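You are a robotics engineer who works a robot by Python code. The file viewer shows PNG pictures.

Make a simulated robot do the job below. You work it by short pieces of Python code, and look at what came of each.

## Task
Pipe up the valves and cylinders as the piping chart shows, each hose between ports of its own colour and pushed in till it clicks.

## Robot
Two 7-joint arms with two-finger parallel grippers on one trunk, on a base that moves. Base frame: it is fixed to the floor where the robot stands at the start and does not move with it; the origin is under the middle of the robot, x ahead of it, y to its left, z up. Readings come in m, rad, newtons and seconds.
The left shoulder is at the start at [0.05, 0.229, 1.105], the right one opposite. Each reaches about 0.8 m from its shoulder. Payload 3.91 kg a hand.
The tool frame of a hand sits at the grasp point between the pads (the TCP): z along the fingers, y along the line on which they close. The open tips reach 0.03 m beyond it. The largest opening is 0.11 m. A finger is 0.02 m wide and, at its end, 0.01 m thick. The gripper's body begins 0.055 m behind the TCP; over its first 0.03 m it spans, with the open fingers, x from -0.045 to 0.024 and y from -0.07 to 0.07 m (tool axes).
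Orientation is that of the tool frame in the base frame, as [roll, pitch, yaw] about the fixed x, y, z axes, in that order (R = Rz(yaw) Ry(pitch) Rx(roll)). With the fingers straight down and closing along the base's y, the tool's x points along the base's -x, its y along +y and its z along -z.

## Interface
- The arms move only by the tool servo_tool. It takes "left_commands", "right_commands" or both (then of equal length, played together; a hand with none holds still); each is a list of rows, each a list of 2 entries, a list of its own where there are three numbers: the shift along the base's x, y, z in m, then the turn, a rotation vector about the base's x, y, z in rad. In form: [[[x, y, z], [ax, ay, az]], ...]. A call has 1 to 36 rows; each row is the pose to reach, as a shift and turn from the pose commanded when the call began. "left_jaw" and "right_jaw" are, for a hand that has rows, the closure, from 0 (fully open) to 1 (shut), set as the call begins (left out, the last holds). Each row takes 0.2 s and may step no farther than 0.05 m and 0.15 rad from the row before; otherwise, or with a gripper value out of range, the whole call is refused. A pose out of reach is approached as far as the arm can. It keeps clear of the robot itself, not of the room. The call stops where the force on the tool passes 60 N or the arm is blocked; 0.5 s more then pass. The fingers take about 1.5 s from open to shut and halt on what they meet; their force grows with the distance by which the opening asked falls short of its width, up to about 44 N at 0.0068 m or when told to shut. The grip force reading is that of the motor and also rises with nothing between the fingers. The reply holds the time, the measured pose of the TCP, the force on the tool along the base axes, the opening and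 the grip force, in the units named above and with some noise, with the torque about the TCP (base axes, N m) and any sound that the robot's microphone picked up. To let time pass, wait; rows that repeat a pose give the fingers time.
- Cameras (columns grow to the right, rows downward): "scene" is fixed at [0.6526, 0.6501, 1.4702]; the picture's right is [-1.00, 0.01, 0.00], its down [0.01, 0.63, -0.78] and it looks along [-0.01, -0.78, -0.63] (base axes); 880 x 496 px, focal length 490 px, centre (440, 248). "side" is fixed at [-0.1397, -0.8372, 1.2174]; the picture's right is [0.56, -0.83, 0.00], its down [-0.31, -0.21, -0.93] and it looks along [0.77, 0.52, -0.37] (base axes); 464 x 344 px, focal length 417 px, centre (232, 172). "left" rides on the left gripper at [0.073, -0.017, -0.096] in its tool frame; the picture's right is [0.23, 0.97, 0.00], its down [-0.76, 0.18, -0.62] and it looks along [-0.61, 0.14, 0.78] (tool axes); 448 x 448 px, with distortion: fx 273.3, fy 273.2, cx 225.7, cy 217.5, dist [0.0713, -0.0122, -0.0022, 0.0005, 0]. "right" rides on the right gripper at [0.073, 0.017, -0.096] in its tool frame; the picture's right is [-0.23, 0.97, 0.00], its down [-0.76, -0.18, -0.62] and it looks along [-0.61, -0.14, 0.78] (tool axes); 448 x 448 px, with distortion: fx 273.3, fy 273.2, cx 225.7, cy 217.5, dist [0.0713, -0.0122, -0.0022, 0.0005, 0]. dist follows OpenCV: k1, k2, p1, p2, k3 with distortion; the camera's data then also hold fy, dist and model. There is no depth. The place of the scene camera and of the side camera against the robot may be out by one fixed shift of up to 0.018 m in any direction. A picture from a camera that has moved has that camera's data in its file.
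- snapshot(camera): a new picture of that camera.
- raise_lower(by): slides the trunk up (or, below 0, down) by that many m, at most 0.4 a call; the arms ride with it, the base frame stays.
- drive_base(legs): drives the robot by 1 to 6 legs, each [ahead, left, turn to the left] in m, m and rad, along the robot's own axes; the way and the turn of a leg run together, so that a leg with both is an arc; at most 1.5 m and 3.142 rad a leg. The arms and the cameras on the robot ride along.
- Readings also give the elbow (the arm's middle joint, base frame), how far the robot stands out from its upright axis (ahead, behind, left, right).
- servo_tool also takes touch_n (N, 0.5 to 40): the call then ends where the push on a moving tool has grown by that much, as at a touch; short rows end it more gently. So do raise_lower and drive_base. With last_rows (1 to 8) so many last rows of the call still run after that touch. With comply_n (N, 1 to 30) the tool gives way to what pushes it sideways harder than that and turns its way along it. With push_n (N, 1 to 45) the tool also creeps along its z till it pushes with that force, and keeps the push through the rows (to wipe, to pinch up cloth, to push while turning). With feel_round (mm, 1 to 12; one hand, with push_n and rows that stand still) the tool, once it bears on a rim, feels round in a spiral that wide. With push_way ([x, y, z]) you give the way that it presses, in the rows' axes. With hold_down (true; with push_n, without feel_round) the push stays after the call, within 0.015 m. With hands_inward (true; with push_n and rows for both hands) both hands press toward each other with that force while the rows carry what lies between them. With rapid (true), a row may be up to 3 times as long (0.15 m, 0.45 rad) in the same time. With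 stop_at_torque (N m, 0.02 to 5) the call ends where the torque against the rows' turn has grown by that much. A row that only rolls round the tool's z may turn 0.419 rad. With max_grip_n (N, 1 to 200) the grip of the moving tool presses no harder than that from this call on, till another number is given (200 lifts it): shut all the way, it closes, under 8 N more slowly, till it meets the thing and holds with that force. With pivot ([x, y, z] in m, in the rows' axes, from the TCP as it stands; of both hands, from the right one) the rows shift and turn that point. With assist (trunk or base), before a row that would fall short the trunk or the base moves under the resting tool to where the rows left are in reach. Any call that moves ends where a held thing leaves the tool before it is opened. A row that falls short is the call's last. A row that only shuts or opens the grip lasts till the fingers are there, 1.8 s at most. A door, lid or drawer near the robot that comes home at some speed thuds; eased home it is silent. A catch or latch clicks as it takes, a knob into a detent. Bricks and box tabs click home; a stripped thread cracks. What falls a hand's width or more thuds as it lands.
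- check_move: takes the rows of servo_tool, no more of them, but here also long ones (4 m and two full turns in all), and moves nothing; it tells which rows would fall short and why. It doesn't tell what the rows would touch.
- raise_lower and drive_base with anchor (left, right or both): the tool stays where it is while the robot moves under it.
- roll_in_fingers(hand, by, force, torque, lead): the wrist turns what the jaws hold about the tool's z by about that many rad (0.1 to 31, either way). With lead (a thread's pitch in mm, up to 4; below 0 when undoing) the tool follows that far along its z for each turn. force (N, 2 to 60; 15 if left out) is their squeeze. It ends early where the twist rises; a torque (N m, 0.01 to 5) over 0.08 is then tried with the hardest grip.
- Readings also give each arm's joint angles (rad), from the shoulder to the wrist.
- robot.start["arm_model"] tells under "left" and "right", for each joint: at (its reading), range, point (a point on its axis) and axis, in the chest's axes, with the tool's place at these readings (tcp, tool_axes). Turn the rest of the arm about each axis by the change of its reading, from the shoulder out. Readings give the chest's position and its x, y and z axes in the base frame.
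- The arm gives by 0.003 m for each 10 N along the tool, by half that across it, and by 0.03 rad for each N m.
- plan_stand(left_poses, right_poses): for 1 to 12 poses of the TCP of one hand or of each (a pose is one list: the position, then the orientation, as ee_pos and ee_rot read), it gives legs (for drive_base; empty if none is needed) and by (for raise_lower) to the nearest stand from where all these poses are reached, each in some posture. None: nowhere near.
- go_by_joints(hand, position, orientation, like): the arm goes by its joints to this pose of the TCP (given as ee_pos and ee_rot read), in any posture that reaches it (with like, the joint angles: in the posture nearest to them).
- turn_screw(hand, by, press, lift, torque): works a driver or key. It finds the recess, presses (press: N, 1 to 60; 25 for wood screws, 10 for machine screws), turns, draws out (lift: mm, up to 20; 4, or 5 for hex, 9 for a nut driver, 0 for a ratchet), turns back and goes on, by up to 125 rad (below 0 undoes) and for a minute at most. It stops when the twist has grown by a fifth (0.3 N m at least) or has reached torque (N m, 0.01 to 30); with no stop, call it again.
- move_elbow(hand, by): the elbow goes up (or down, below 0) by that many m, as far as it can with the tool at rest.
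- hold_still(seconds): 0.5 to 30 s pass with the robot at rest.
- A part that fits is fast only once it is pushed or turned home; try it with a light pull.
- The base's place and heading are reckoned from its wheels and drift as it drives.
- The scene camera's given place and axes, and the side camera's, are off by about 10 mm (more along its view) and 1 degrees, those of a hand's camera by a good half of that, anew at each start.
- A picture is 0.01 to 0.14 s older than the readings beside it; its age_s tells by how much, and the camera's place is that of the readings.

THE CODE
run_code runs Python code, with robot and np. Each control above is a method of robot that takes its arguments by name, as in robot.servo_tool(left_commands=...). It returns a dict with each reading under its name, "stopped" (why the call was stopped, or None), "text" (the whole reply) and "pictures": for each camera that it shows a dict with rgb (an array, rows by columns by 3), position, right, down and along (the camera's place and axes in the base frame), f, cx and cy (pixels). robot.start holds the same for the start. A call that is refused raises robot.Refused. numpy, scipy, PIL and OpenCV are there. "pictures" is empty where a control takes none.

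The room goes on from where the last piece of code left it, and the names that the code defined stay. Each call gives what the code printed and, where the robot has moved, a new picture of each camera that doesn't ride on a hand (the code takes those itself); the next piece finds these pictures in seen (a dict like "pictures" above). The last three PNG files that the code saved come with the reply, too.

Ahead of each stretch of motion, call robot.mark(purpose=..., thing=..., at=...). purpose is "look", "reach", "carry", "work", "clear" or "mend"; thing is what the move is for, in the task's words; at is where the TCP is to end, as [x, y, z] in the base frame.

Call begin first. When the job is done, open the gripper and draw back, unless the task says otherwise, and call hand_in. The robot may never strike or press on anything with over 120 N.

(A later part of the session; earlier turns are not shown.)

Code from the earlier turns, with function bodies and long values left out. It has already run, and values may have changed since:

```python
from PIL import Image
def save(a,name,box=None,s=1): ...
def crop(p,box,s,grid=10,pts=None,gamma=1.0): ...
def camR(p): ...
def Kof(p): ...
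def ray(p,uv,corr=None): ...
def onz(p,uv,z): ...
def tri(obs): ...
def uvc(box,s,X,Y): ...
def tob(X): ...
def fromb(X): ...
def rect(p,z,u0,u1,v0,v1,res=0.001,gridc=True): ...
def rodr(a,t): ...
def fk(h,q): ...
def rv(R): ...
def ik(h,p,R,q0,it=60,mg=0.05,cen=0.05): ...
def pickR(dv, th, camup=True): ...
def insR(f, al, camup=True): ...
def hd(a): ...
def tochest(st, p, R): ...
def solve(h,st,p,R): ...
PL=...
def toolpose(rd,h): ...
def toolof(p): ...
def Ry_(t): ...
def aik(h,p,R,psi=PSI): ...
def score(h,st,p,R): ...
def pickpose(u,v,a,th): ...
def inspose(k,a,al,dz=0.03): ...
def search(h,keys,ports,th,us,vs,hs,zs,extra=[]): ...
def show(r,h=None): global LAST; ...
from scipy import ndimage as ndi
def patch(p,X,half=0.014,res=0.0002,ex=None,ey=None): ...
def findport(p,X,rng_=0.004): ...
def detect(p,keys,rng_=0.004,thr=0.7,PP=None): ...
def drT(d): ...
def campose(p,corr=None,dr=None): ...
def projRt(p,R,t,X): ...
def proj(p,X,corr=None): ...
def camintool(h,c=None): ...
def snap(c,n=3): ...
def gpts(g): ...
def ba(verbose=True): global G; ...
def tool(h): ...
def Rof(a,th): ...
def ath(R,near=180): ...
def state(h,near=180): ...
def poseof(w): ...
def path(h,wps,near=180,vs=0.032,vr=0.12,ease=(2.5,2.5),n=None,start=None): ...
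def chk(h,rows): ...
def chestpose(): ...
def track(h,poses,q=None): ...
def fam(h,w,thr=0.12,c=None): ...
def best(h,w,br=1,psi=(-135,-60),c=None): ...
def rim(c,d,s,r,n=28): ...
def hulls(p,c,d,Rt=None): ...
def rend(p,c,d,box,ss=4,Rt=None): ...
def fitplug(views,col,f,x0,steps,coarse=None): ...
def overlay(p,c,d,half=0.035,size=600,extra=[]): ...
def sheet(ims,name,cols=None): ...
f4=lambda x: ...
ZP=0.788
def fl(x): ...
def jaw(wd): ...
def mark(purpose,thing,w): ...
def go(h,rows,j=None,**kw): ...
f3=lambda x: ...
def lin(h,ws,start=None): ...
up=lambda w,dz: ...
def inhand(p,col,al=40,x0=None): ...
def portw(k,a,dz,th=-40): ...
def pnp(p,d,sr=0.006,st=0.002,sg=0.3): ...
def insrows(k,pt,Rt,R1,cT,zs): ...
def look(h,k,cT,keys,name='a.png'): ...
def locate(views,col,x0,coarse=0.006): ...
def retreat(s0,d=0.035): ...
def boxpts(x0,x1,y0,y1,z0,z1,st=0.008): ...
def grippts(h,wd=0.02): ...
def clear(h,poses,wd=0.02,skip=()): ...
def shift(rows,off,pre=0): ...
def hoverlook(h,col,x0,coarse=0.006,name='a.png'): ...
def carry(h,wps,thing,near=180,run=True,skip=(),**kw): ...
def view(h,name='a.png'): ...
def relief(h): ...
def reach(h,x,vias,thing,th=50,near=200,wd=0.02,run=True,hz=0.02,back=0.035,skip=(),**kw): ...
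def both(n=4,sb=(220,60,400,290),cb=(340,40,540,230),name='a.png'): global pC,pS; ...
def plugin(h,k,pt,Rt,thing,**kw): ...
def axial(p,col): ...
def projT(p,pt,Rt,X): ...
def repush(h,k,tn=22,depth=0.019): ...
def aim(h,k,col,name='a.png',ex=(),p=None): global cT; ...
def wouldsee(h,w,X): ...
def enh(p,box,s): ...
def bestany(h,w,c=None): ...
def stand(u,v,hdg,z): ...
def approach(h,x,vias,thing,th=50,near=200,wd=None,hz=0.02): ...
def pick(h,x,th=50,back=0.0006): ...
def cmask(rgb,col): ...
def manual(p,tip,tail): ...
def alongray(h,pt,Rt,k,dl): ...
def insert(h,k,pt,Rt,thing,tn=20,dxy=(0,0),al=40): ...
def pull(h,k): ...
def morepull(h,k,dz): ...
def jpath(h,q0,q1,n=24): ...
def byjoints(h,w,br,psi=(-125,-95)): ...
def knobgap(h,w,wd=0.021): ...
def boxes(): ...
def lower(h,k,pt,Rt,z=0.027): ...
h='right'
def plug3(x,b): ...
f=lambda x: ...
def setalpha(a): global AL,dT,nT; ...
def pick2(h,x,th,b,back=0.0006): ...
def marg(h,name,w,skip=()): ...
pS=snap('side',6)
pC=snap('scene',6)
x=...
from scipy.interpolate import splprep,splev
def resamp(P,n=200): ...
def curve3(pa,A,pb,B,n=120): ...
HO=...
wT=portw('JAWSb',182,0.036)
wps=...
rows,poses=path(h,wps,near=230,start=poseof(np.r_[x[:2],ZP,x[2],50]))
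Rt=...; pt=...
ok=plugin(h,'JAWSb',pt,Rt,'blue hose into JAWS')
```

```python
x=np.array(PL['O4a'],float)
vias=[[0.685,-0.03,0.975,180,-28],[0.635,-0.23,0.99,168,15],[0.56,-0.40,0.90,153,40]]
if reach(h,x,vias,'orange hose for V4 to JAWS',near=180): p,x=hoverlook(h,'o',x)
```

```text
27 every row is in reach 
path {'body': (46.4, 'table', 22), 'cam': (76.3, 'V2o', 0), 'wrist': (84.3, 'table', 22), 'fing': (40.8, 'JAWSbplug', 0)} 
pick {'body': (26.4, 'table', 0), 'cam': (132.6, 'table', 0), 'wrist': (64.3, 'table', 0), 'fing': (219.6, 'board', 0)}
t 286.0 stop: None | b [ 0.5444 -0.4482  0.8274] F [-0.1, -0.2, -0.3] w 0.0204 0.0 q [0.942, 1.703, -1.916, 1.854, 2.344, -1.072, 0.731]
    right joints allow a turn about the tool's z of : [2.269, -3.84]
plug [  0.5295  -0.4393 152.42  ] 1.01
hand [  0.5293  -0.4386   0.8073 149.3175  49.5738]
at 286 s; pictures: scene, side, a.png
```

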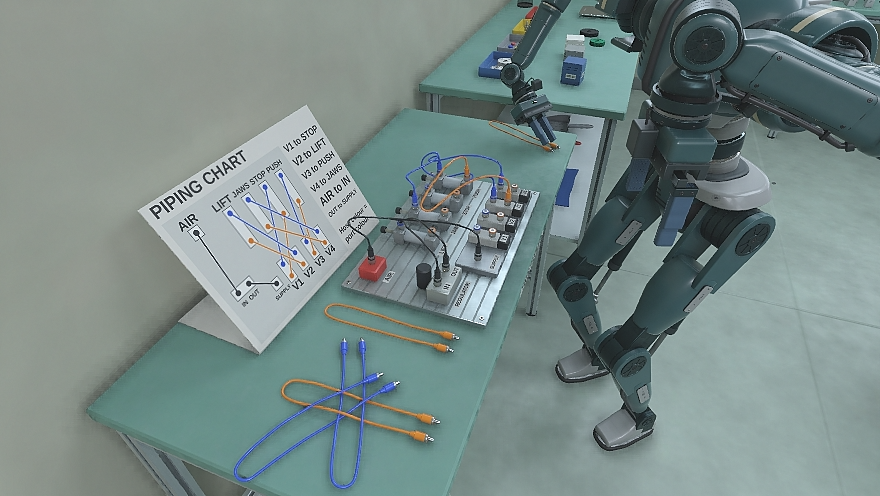

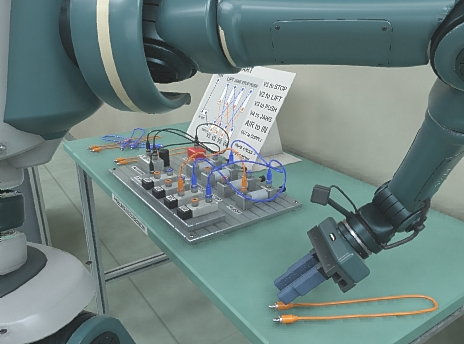

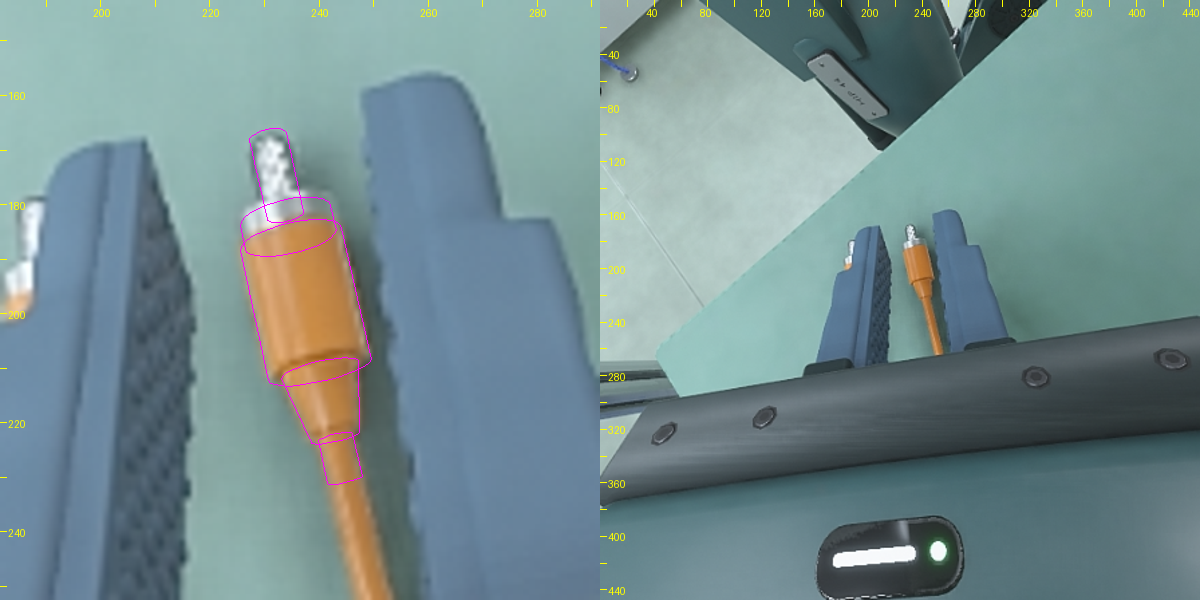

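```python
both(8,sb=(150,115,300,225),cb=(390,135,530,245),name='b.png')
sheet([crop(p,(0,20,70,90),8)],'a.png'); print(tob(onz(p,(22,54),0.03)))
r=robot.snapshot(camera='left'); pL=snap('left',2); Image.fromarray(pL['rgb'].astype(np.uint8)).resize((896,896)).save('c.png')
```

```text
[-0.8005 -0.6869  0.03  ]
at 286 s; pictures: a.png, c.png
```

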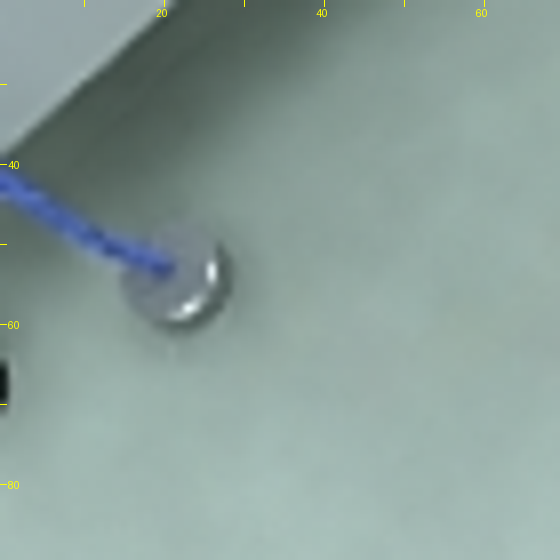

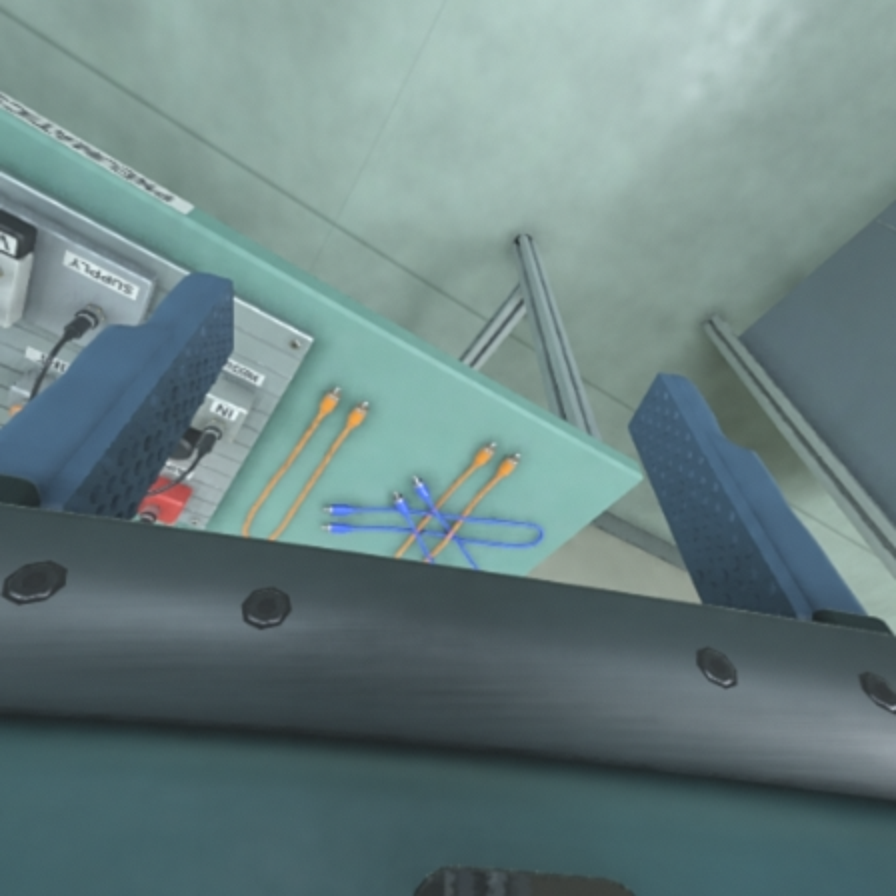

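View /workdir/runs/start0/b.png

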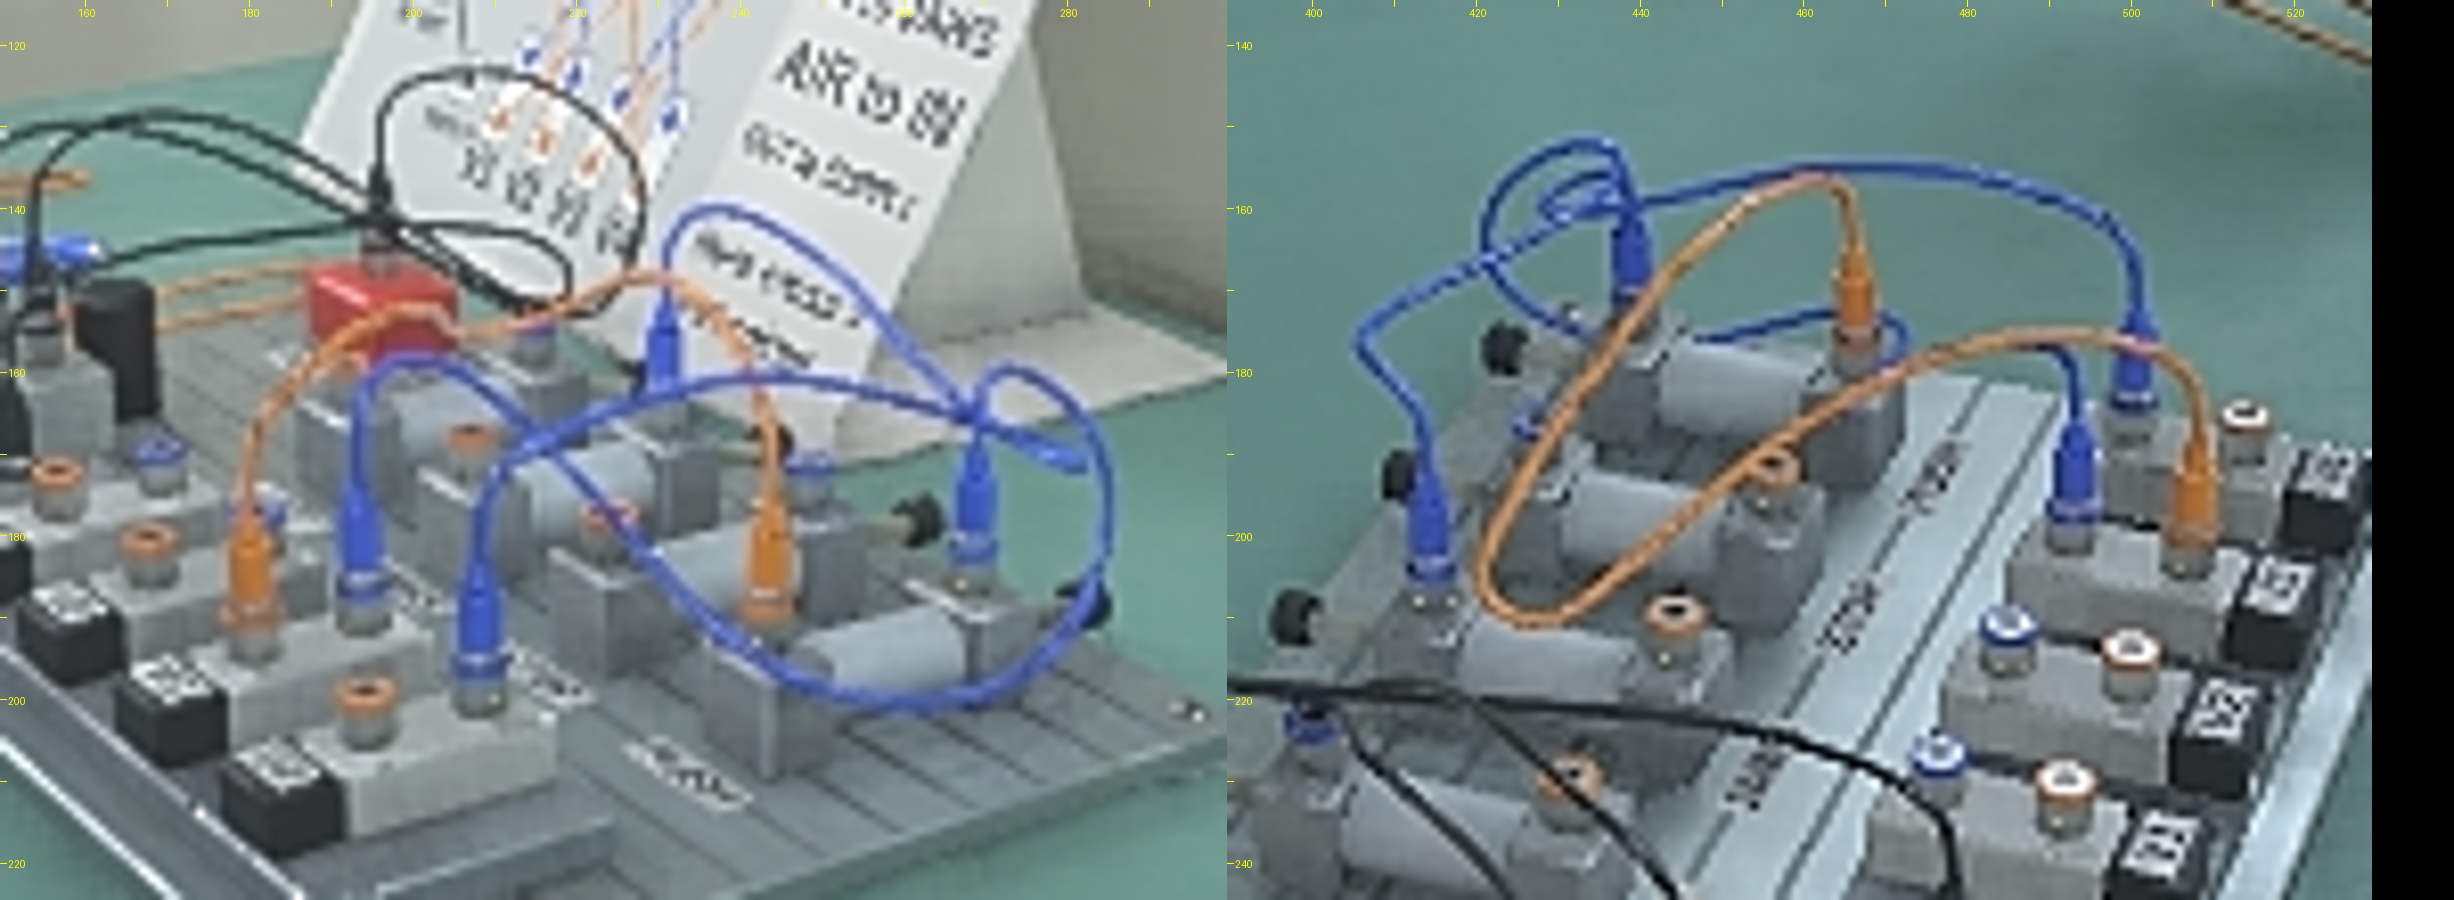

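```python
HO=curve3(pC,[(508.3,187),(507,181),(502,177),(492,175.5),(480,177.5),(468,182),(456,189.5),(445,199),(436,207),(428,210.6),(423,209),(420.8,205),(423,198),(430,186.5),(440,172),(450,161.5),(457,157),(462,156.3),(465.5,159),(466.3,165)],
 pS,[(180,176),(180.7,169),(184,162.5),(190,156),(197,152),(202,152.3),(206,155),(213,154),(221,150.5),(227,148.3),(232,149.5),(238,154.5),(242,162),(243.7,172),(243.5,176)])
print(np.round(HO[::3],3))
```

```text
len 0.467 rms mm 0.8
[[ 0.552 -0.069  0.875]
 [ 0.556 -0.067  0.889]
 [ 0.566 -0.063  0.899]
 [ 0.578 -0.056  0.904]
 [ 0.591 -0.048  0.906]
 [ 0.603 -0.039  0.906]
 [ 0.614 -0.03   0.904]
 [ 0.626 -0.021  0.901]
 [ 0.636 -0.011  0.897]
 [ 0.646 -0.001  0.891]
 [ 0.654  0.011  0.886]
 [ 0.66   0.023  0.882]
 [ 0.667  0.036  0.877]
 [ 0.674  0.048  0.872]
 [ 0.683  0.058  0.866]
 [ 0.695  0.057  0.858]
 [ 0.709  0.053  0.858]
 [ 0.715  0.041  0.865]
 [ 0.715  0.028  0.872]
 [ 0.712  0.015  0.878]
 [ 0.71   0.002  0.885]
 [ 0.707 -0.012  0.891]
 [ 0.704 -0.025  0.897]
 [ 0.701 -0.04   0.9  ]
 [ 0.699 -0.054  0.902]
 [ 0.696 -0.069  0.904]
 [ 0.69  -0.083  0.907]
 [ 0.685 -0.096  0.908]
 [ 0.681 -0.111  0.904]
 [ 0.679 -0.123  0.897]
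 [ 0.676 -0.133  0.887]
 [ 0.674 -0.138  0.873]]
at 286 s; pictures: none, as the robot has not moved
```

```python
wT=portw('JAWSo',170,0.036)
wps=[[0.537,-0.43,0.85,154,45],[0.615,-0.29,0.955,162,16],[0.675,-0.11,0.985,168,-24],[0.688,0.006,0.95,170,-39],[0.685,0.014,0.91,170,-40],up(wT,0.014)]
rows,poses=path(h,wps,near=160,start=poseof(np.r_[x[:2],ZP,x[2],50])); print(len(rows),min(t[1] for t in track(h,poses)),clear(h,poses,0.012))
if pick(h,x):
    if carry(h,wps,'orange hose to JAWS',near=160): p,pt,Rt,d=aim(h,'JAWSo','o')
```

```text
23 0.20340430240160345 {'body': (36.8, 'table', 0), 'cam': (66.1, 'V1o', 22), 'wrist': (75.0, 'table', 0), 'fing': (38.3, 'JAWSo', 22)}
t 288.5 stop: stopped in row 10 (right hand): the force on the tool changed by as much as was asked; the commanded pose now lies on the row's line, as far along as the tool got | b [ 0.5449 -0.4483  0.8064] F [0.1, -0.5, 0.7] w 0.0204 0.0 q [0.916, 1.623, -1.939, 1.782, 2.36, -1.061, 0.66]
    right joints allow a turn about the tool's z of : [2.269, -3.665]
    stopped in row 10 (right hand) : the force on the tool changed by as much as was asked; the commanded pose now lies on the row's line, as far along as the tool got
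at [  0.5291  -0.4408   0.7865 152.3919  50.1809]
t 289.5 stop: None | b [ 0.5449 -0.4484  0.8064] F [0.5, -0.5, -0.8] w 0.0101 44.1 q [0.916, 1.623, -1.939, 1.782, 2.36, -1.061, 0.66]
    left_mean force : [0.45, 0.4, 0.07]
    right_mean force : [0.39, 0.04, -0.33]
    right joints allow a turn about the tool's z of : [2.269, -3.665]
23 every row is in reach {'body': (70.5, 'V3bplug', 20), 'cam': (66.1, 'V1o', 20), 'wrist': (110.8, 'V3oplug', 20), 'fing': (38.3, 'JAWSo', 20)}
t 294.5 stop: None | b [0.655  0.0227 0.9061] F [-0.1, 0.6, -0.2] w 0.0101 44.0 q [1.41, 0.164, -1.801, 1.464, 0.88, -1.719, 2.211]
    right joints allow a turn about the tool's z of : [1.745, -5.411]
['STOPb', 'STOPo', 'LIFTo', 'JAWSo'] rms 0.04 rot [-1.629  -1.2827 -2.7654] shift [-1.0672 -1.3931  1.5505] sd [0.3822 0.229  0.2169] 
axial 0.1 plug-port mm [ 2.674  -1.4025 50.3301] [169.7 -39.7]
at 295 s; pictures: scene, side, a.png
```

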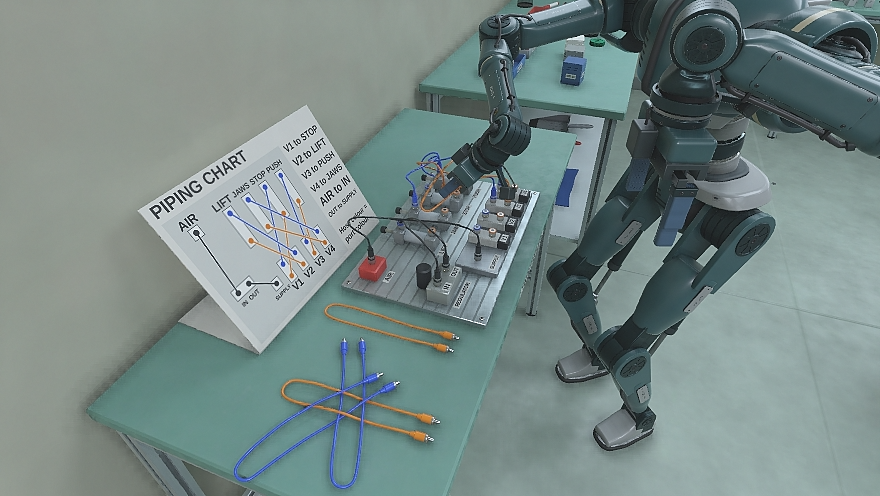

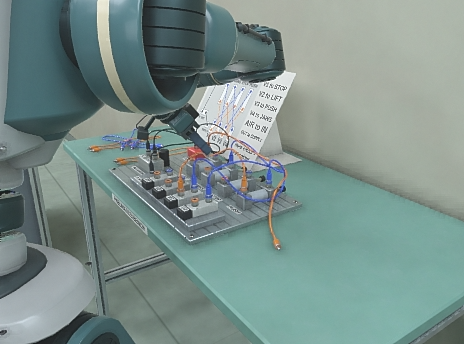

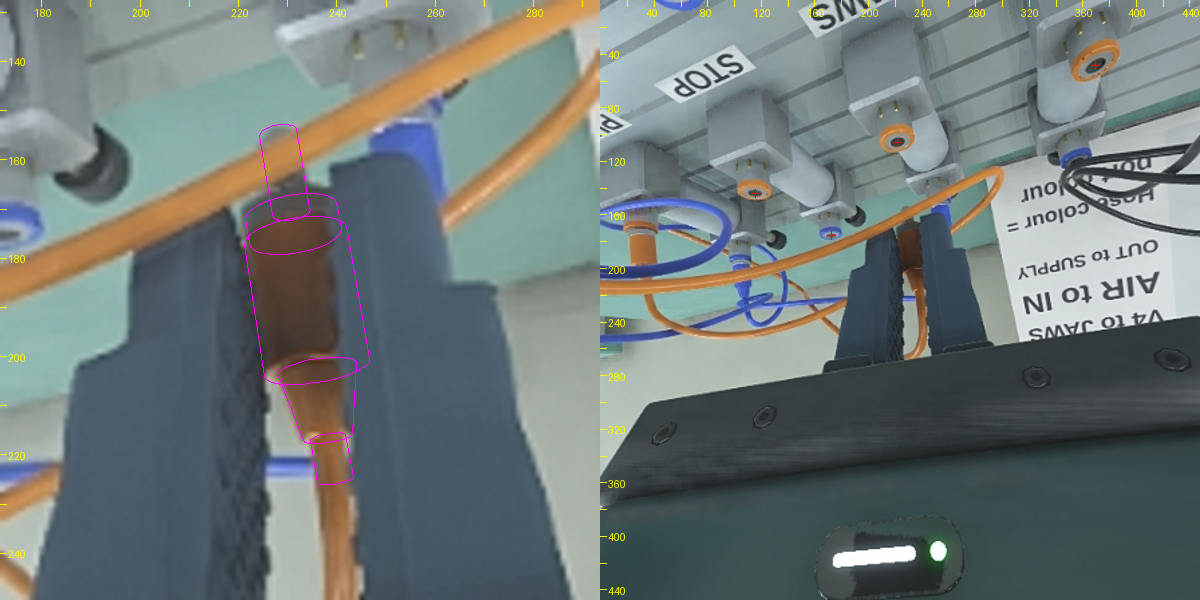

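```python
mark('work','orange hose into JAWS',portw('JAWSo',170,0.012))
lower(h,'JAWSo',pt,Rt,z=0.03); p,pt,Rt,d=aim(h,'JAWSo','o')
```

```text
t 295.8 stop: None | b [0.6513 0.0235 0.8847] F [-1.0, -0.3, -0.6] w 0.0101 44.3 q [1.37, 0.147, -1.82, 1.435, 0.843, -1.696, 2.229]
    right joints allow a turn about the tool's z of : [1.745, -5.411]
['STOPo', 'LIFTo', 'V2b', 'JAWSo'] rms 0.07 rot [-0.8386 -3.2905 -0.9069] shift [-1.1215 -2.2896  0.6268] sd [0.1    0.1761 0.1428] 
axial -0.0 plug-port mm [-0.0623 -0.4944 30.0843] [169.9 -40.3]
at 296 s; pictures: scene, side, a.png
```

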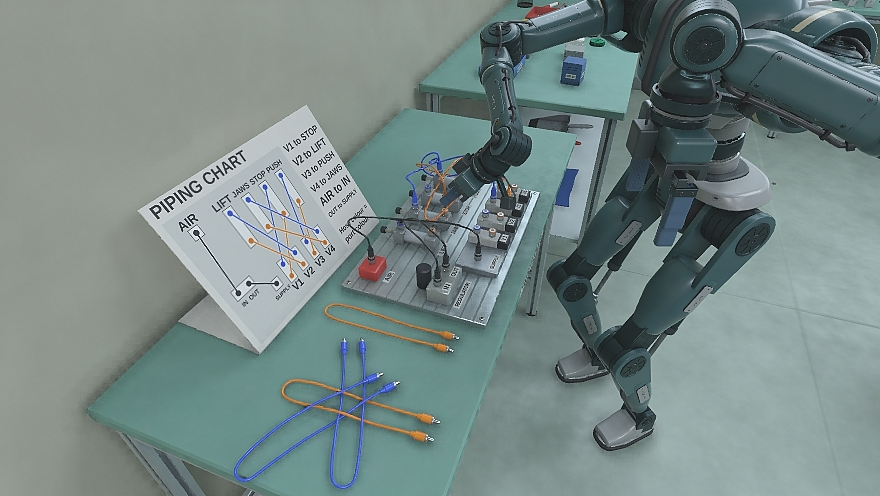

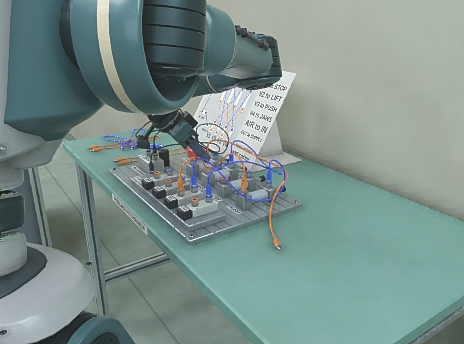

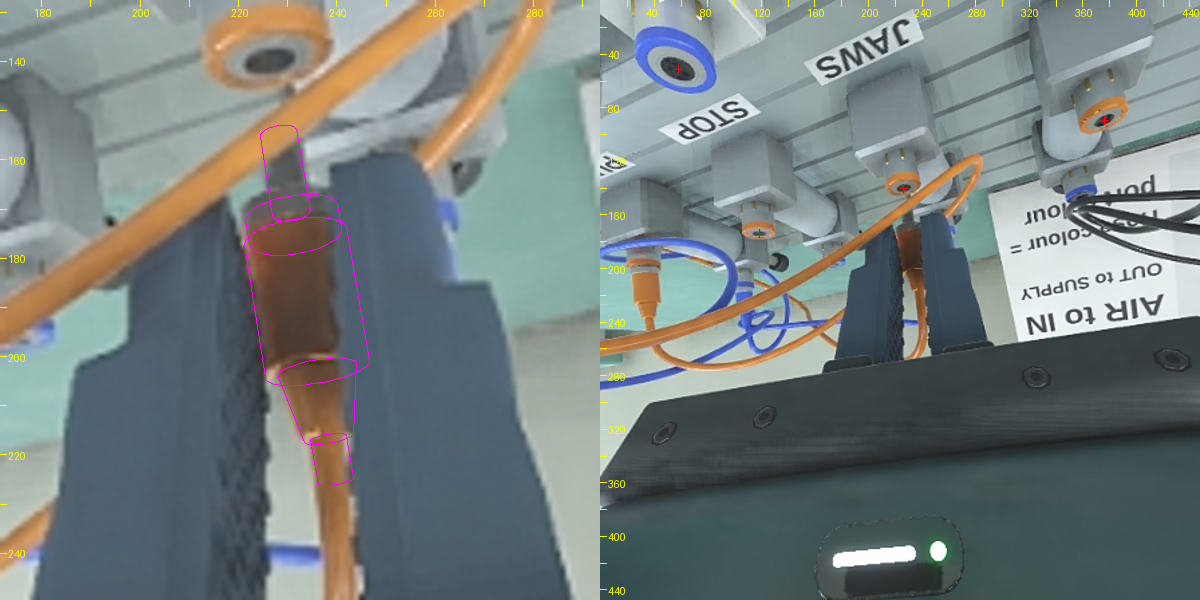

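```python
ok=plugin(h,'JAWSo',pt,Rt,'orange hose into JAWS'); p=view(h); print(ok)
```

```text
t 298.8 stop: stopped in row 12 (right hand): the force on the tool changed by as much as was asked; the commanded pose now lies on the row's line, as far along as the tool got | b [0.6517 0.0235 0.8665] F [-2.7, -0.4, 3.5] w 0.0101 44.0 q [1.342, 0.126, -1.847, 1.389, 0.827, -1.669, 2.241]
    right joints allow a turn about the tool's z of : [1.745, -5.411]
    heard : snap
    stopped in row 12 (right hand) : the force on the tool changed by as much as was asked; the commanded pose now lies on the row's line, as far along as the tool got
height over port about 12.0 F [-2.3652 -1.3623  3.5   ]
t 299.6 stop: None | b [0.652  0.0239 0.8672] F [0.7, 1.6, -6.4] w 0.0101 44.0 q [1.346, 0.143, -1.84, 1.41, 0.831, -1.656, 2.234]
    left_mean force : [0.19, 0.27, -0.12]
    right_mean force : [1.11, 2.59, -6.33]
    right joints allow a turn about the tool's z of : [1.745, -5.411]
HOLDS [1.11, 2.59, -6.33] rose 0.7
True
at 300 s; pictures: scene, side, a.png
```

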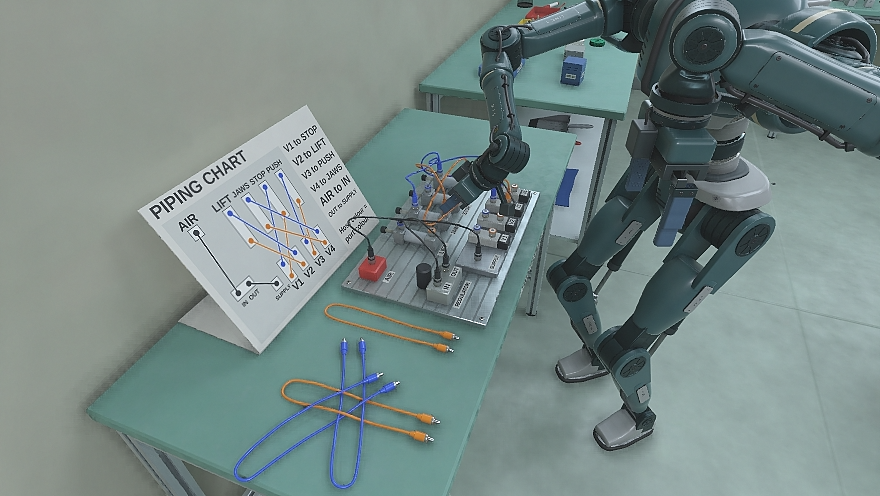

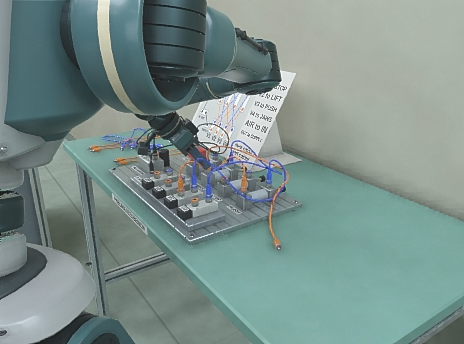

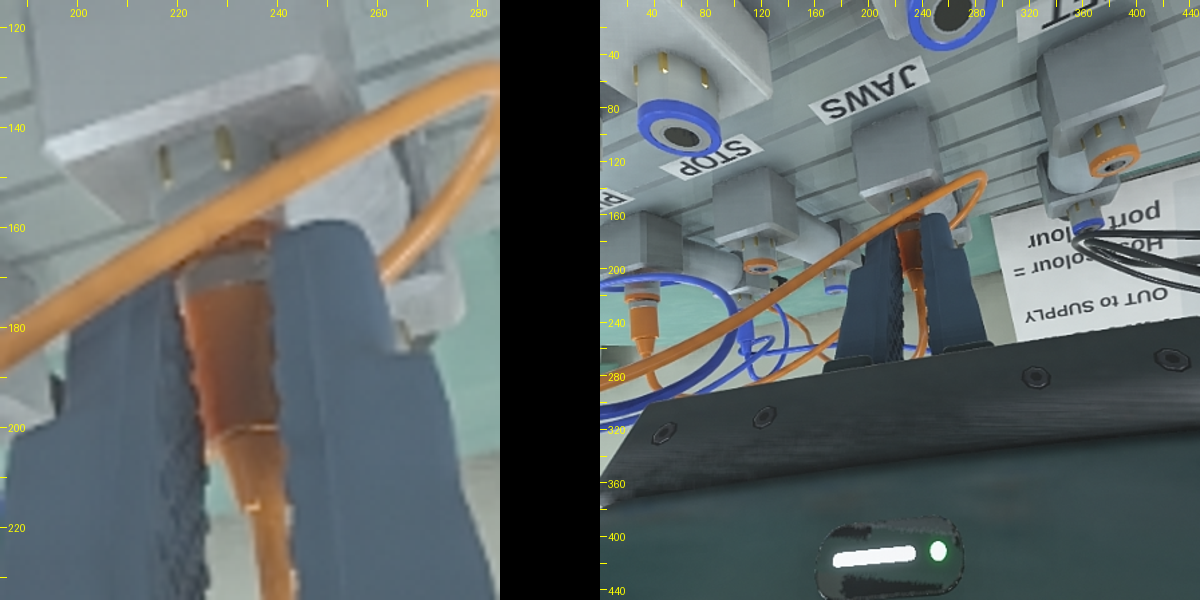

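```python
pS=snap('side',8); pC=snap('scene',4)
x0=manual(pS,(279.5,250),(274.5,240))
x=locate([pS],'o',x0,0.006); x[2]%=360
sheet([overlay(pS,*f3(x)),crop(pS,(190,130,320,260),6)],'a.png')
for th in (50,40,35): marg(h,'free',np.r_[x[:2],ZP,x[2],th]); print(clear(h,[poseof(np.r_[x[:2],ZP,x[2],th])]))
```

```text
manual [   0.6379   -0.2986 -114.7653] 0.036979712818508044
plug [   0.6412   -0.2964 -112.2208] 0.4
free [248.  50.] br0 0.34 [ 1.41  0.63 -2.22  1.47  1.79 -1.65  0.29] br1 0.17 [-1.54  1.82 -2.83] (3.0, 'PUSHoplug') (13.4, 'board') (107.9, 'PUSHoplug')
{'body': (13.4, 'board', 0), 'cam': (107.9, 'PUSHoplug', 0), 'wrist': (3.0, 'PUSHoplug', 0), 'fing': (49.7, 'board', 0)}
free [248.  40.] br0 0.42 [ 1.39  0.78 -2.09  1.64  1.64 -1.58  0.35] br1 0.21 [-1.56  1.65 -2.79] (28.0, 'board') (28.0, 'board') (135.6, 'PUSHoplug')
{'body': (28.0, 'board', 0), 'cam': (135.6, 'PUSHoplug', 0), 'wrist': (30.2, 'PUSHoplug', 0), 'fing': (61.1, 'board', 0)}
free [248.  35.] br0 0.46 [ 1.38  0.85 -2.05  1.71  1.57 -1.54  0.37] br1 0.23 [-1.57  1.54 -2.77] (35.1, 'board') (35.1, 'board') (138.7, 'table')
{'body': (35.1, 'board', 0), 'cam': (138.7, 'table', 0), 'wrist': (43.5, 'PUSHoplug', 0), 'fing': (66.0, 'board', 0)}
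at 300 s; pictures: a.png
```

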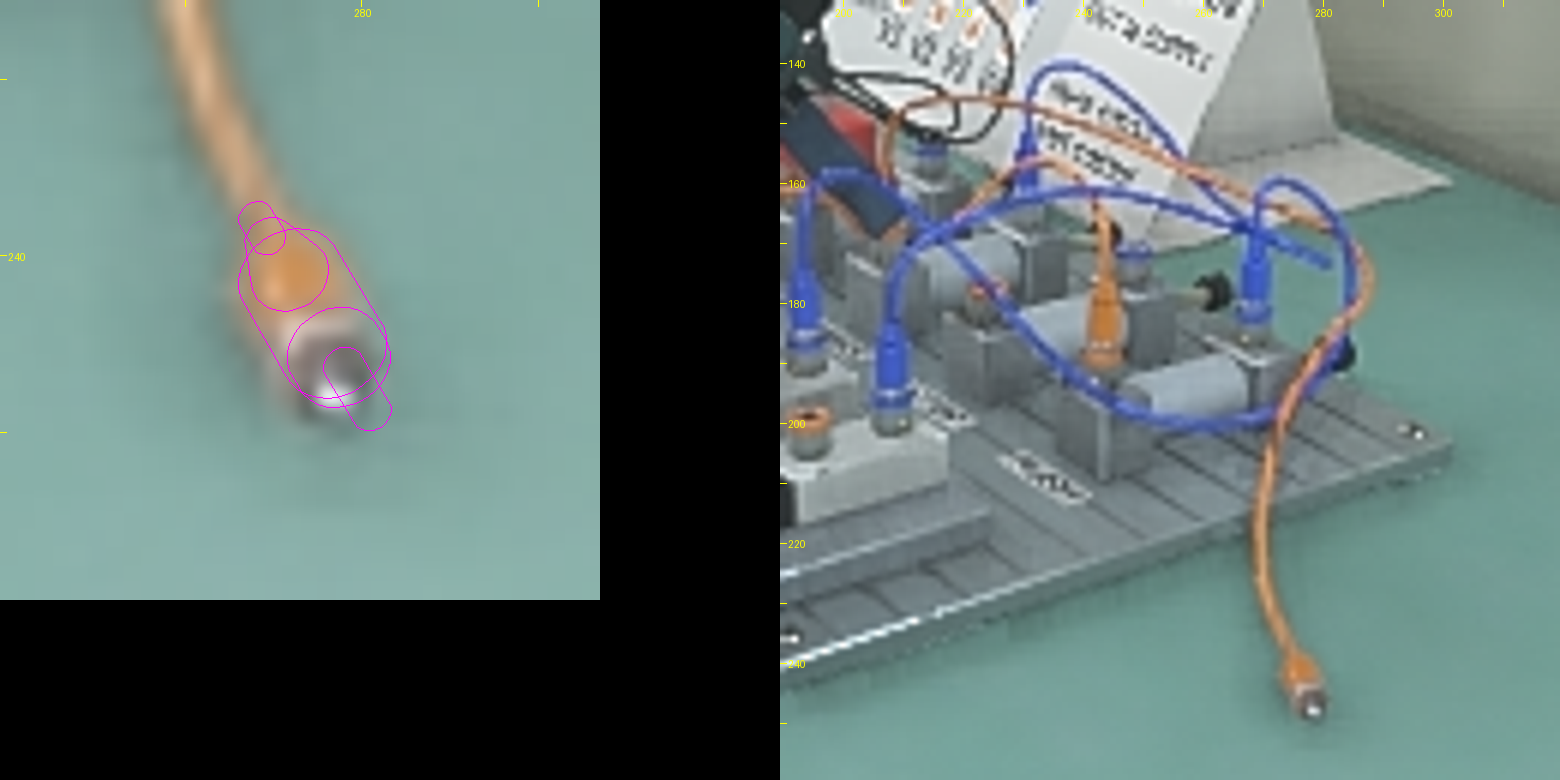

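View /workdir/runs/start0/a.png

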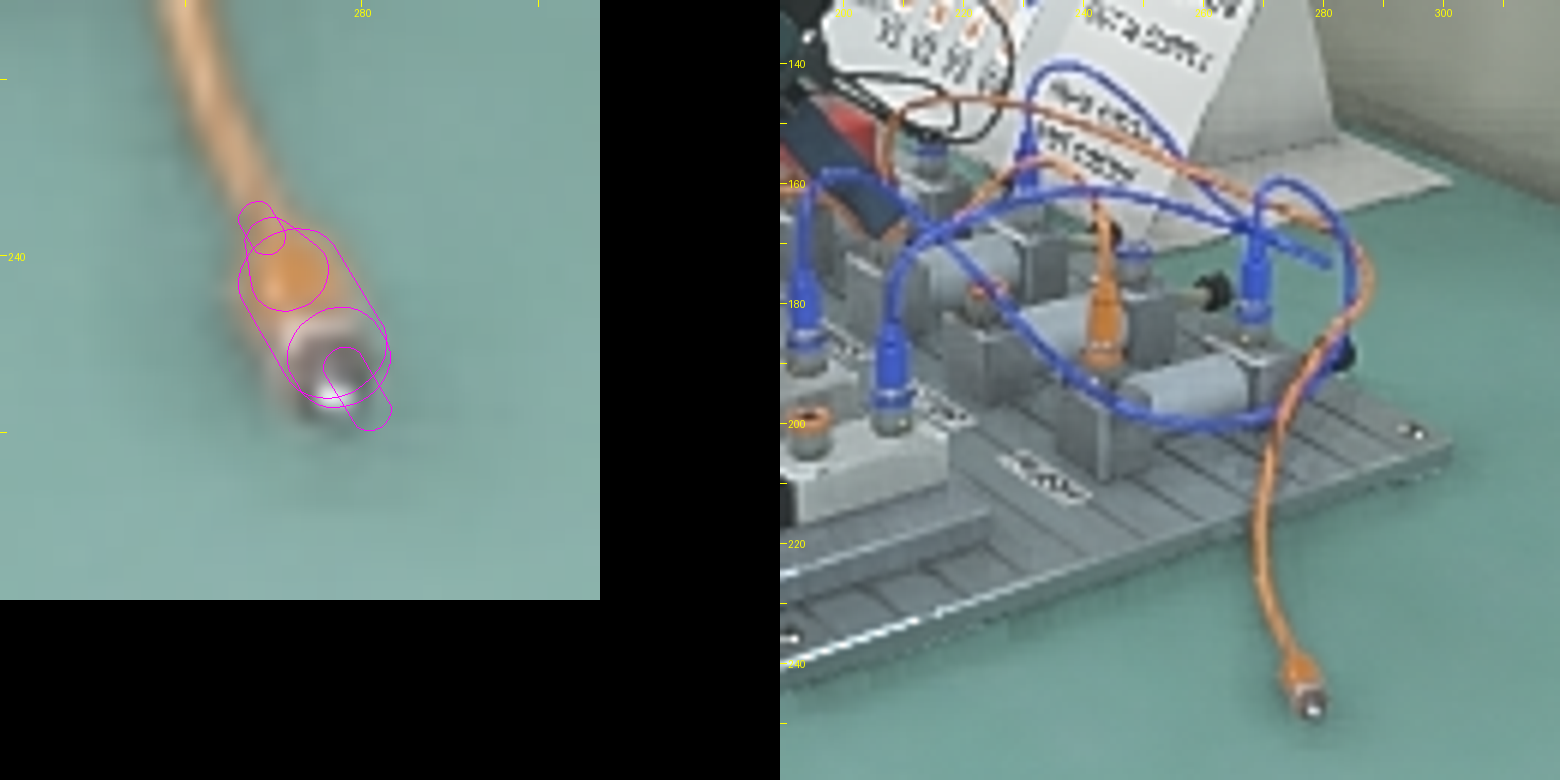

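```python
for al_ in (40,44,48):
    for a in (170,180,190):
        marg(h,'V4o',portw('V4o',a,0.011,-al_),('V4o',)); 
x=np.array([0.641,-0.296,240.])
vias=[[0.625,-0.02,0.975,175,-28],[0.61,-0.19,0.985,200,8],[0.632,-0.30,0.90,232,32]]
reach(h,x,vias,'free end of the orange hose for V4',th=43,near=190,hz=0.03,run=False)
```

```text
V4o [170. -40.] br0 0.15 [ 1.43  0.23 -2.09  2.11  0.94 -1.86  2.86] br1 0.31 [-2.08  1.69 -0.18] (10.2, 'V4') (54.9, 'V3oplug') (84.1, 'table')
V4o [180. -40.] br0 0.21 [ 1.49  0.23 -2.19  2.19  0.85 -1.78  2.8 ] br1 0.3 [-2.22  1.69 -0.27] (10.2, 'V4') (62.1, 'V3oplug') (84.1, 'table')
V4o [190. -40.] br0 0.25 [ 1.55  0.23 -2.28  2.27  0.75 -1.7   2.73] br1 0.25 [-2.37  1.67 -0.38] (10.2, 'V4') (68.5, 'V3oplug') (84.1, 'table')
V4o [170. -44.] br0 0.09 [ 1.44  0.17 -2.15  2.09  0.95 -1.89  2.91] br1 0.28 [-2.06  1.72 -0.13] (9.6, 'V4') (54.7, 'V3oplug') (73.0, 'table')
V4o [180. -44.] br0 0.16 [ 1.47  0.18 -2.21  2.17  0.84 -1.84  2.83] br1 0.25 [-2.23  1.75 -0.23] (9.6, 'V4') (62.5, 'V3oplug') (73.0, 'table')
V4o [190. -44.] br0 0.22 [ 1.53  0.18 -2.3   2.25  0.72 -1.77  2.78] br1 0.24 [-2.42  1.77 -0.36] (9.6, 'V4') (69.3, 'V4') (73.0, 'table')
V4o [170. -48.] br0 0.06 [ 1.42  0.12 -2.17  2.06  0.94 -1.94  2.94] br1 0.25 [-2.04  1.75 -0.08] (9.0, 'V4') (54.6, 'V3oplug') (61.9, 'table')
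V4o [180. -48.] br0 0.11 [ 1.48  0.11 -2.26  2.15  0.85 -1.88  2.9 ] br1 0.22 [-2.21  1.79 -0.17] (9.0, 'V4') (63.0, 'V3oplug') (61.9, 'table')
V4o [190. -48.] br0 0.17 [ 1.5   0.14 -2.33  2.23  0.7  -1.84  2.82] br1 0.2 [-2.41  1.81 -0.29] (9.0, 'V4') (66.2, 'V4') (61.9, 'table')
25 every row is in reach 
path {'body': (32.3, 'PUSHoplug', 20), 'cam': (92.0, 'V1', 0), 'wrist': (39.7, 'PUSHoplug', 20), 'fing': (37.8, 'JAWSoplug', 0)} 
pick {'body': (23.7, 'board', 0), 'cam': (124.1, 'PUSHoplug', 0), 'wrist': (21.0, 'PUSHoplug', 0), 'fing': (57.3, 'board', 0)}
at 300 s; pictures: scene, side
```

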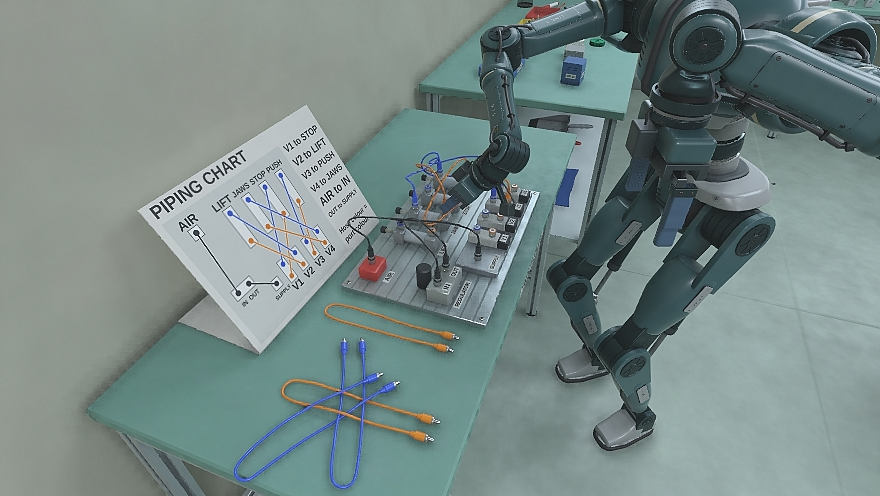

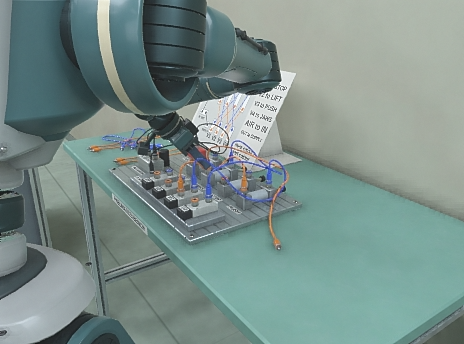

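```python
if reach(h,x,vias,'free end of the orange hose for V4',th=43,near=190,hz=0.03):
    p,x=hoverlook(h,'o',x,name='b.png'); pS=snap('side',8); pC=snap('scene',8)
    sheet([overlay(p,*f3(x)),overlay(pS,*f3(x)),overlay(pC,*f3(x),half=.05)],'a.png')
```

```text
25 every row is in reach 
path {'body': (32.3, 'PUSHoplug', 20), 'cam': (92.0, 'V1', 0), 'wrist': (39.7, 'PUSHoplug', 20), 'fing': (37.8, 'JAWSoplug', 0)} 
pick {'body': (23.7, 'board', 0), 'cam': (124.1, 'PUSHoplug', 0), 'wrist': (21.0, 'PUSHoplug', 0), 'fing': (57.3, 'board', 0)}
t 305.0 stop: None | b [ 0.6456 -0.2838  0.84  ] F [0.3, 0.4, 0.3] w 0.0203 0.0 q [1.253, 0.86, -1.801, 1.635, 1.628, -1.798, 0.438]
    right joints allow a turn about the tool's z of : [2.443, -3.316]
plug [  0.6404  -0.2944 241.7091] 1.0
hand [  0.6398  -0.2957   0.8174 240.1171  42.661 ]
at 305 s; pictures: scene, side, b.png, a.png
```

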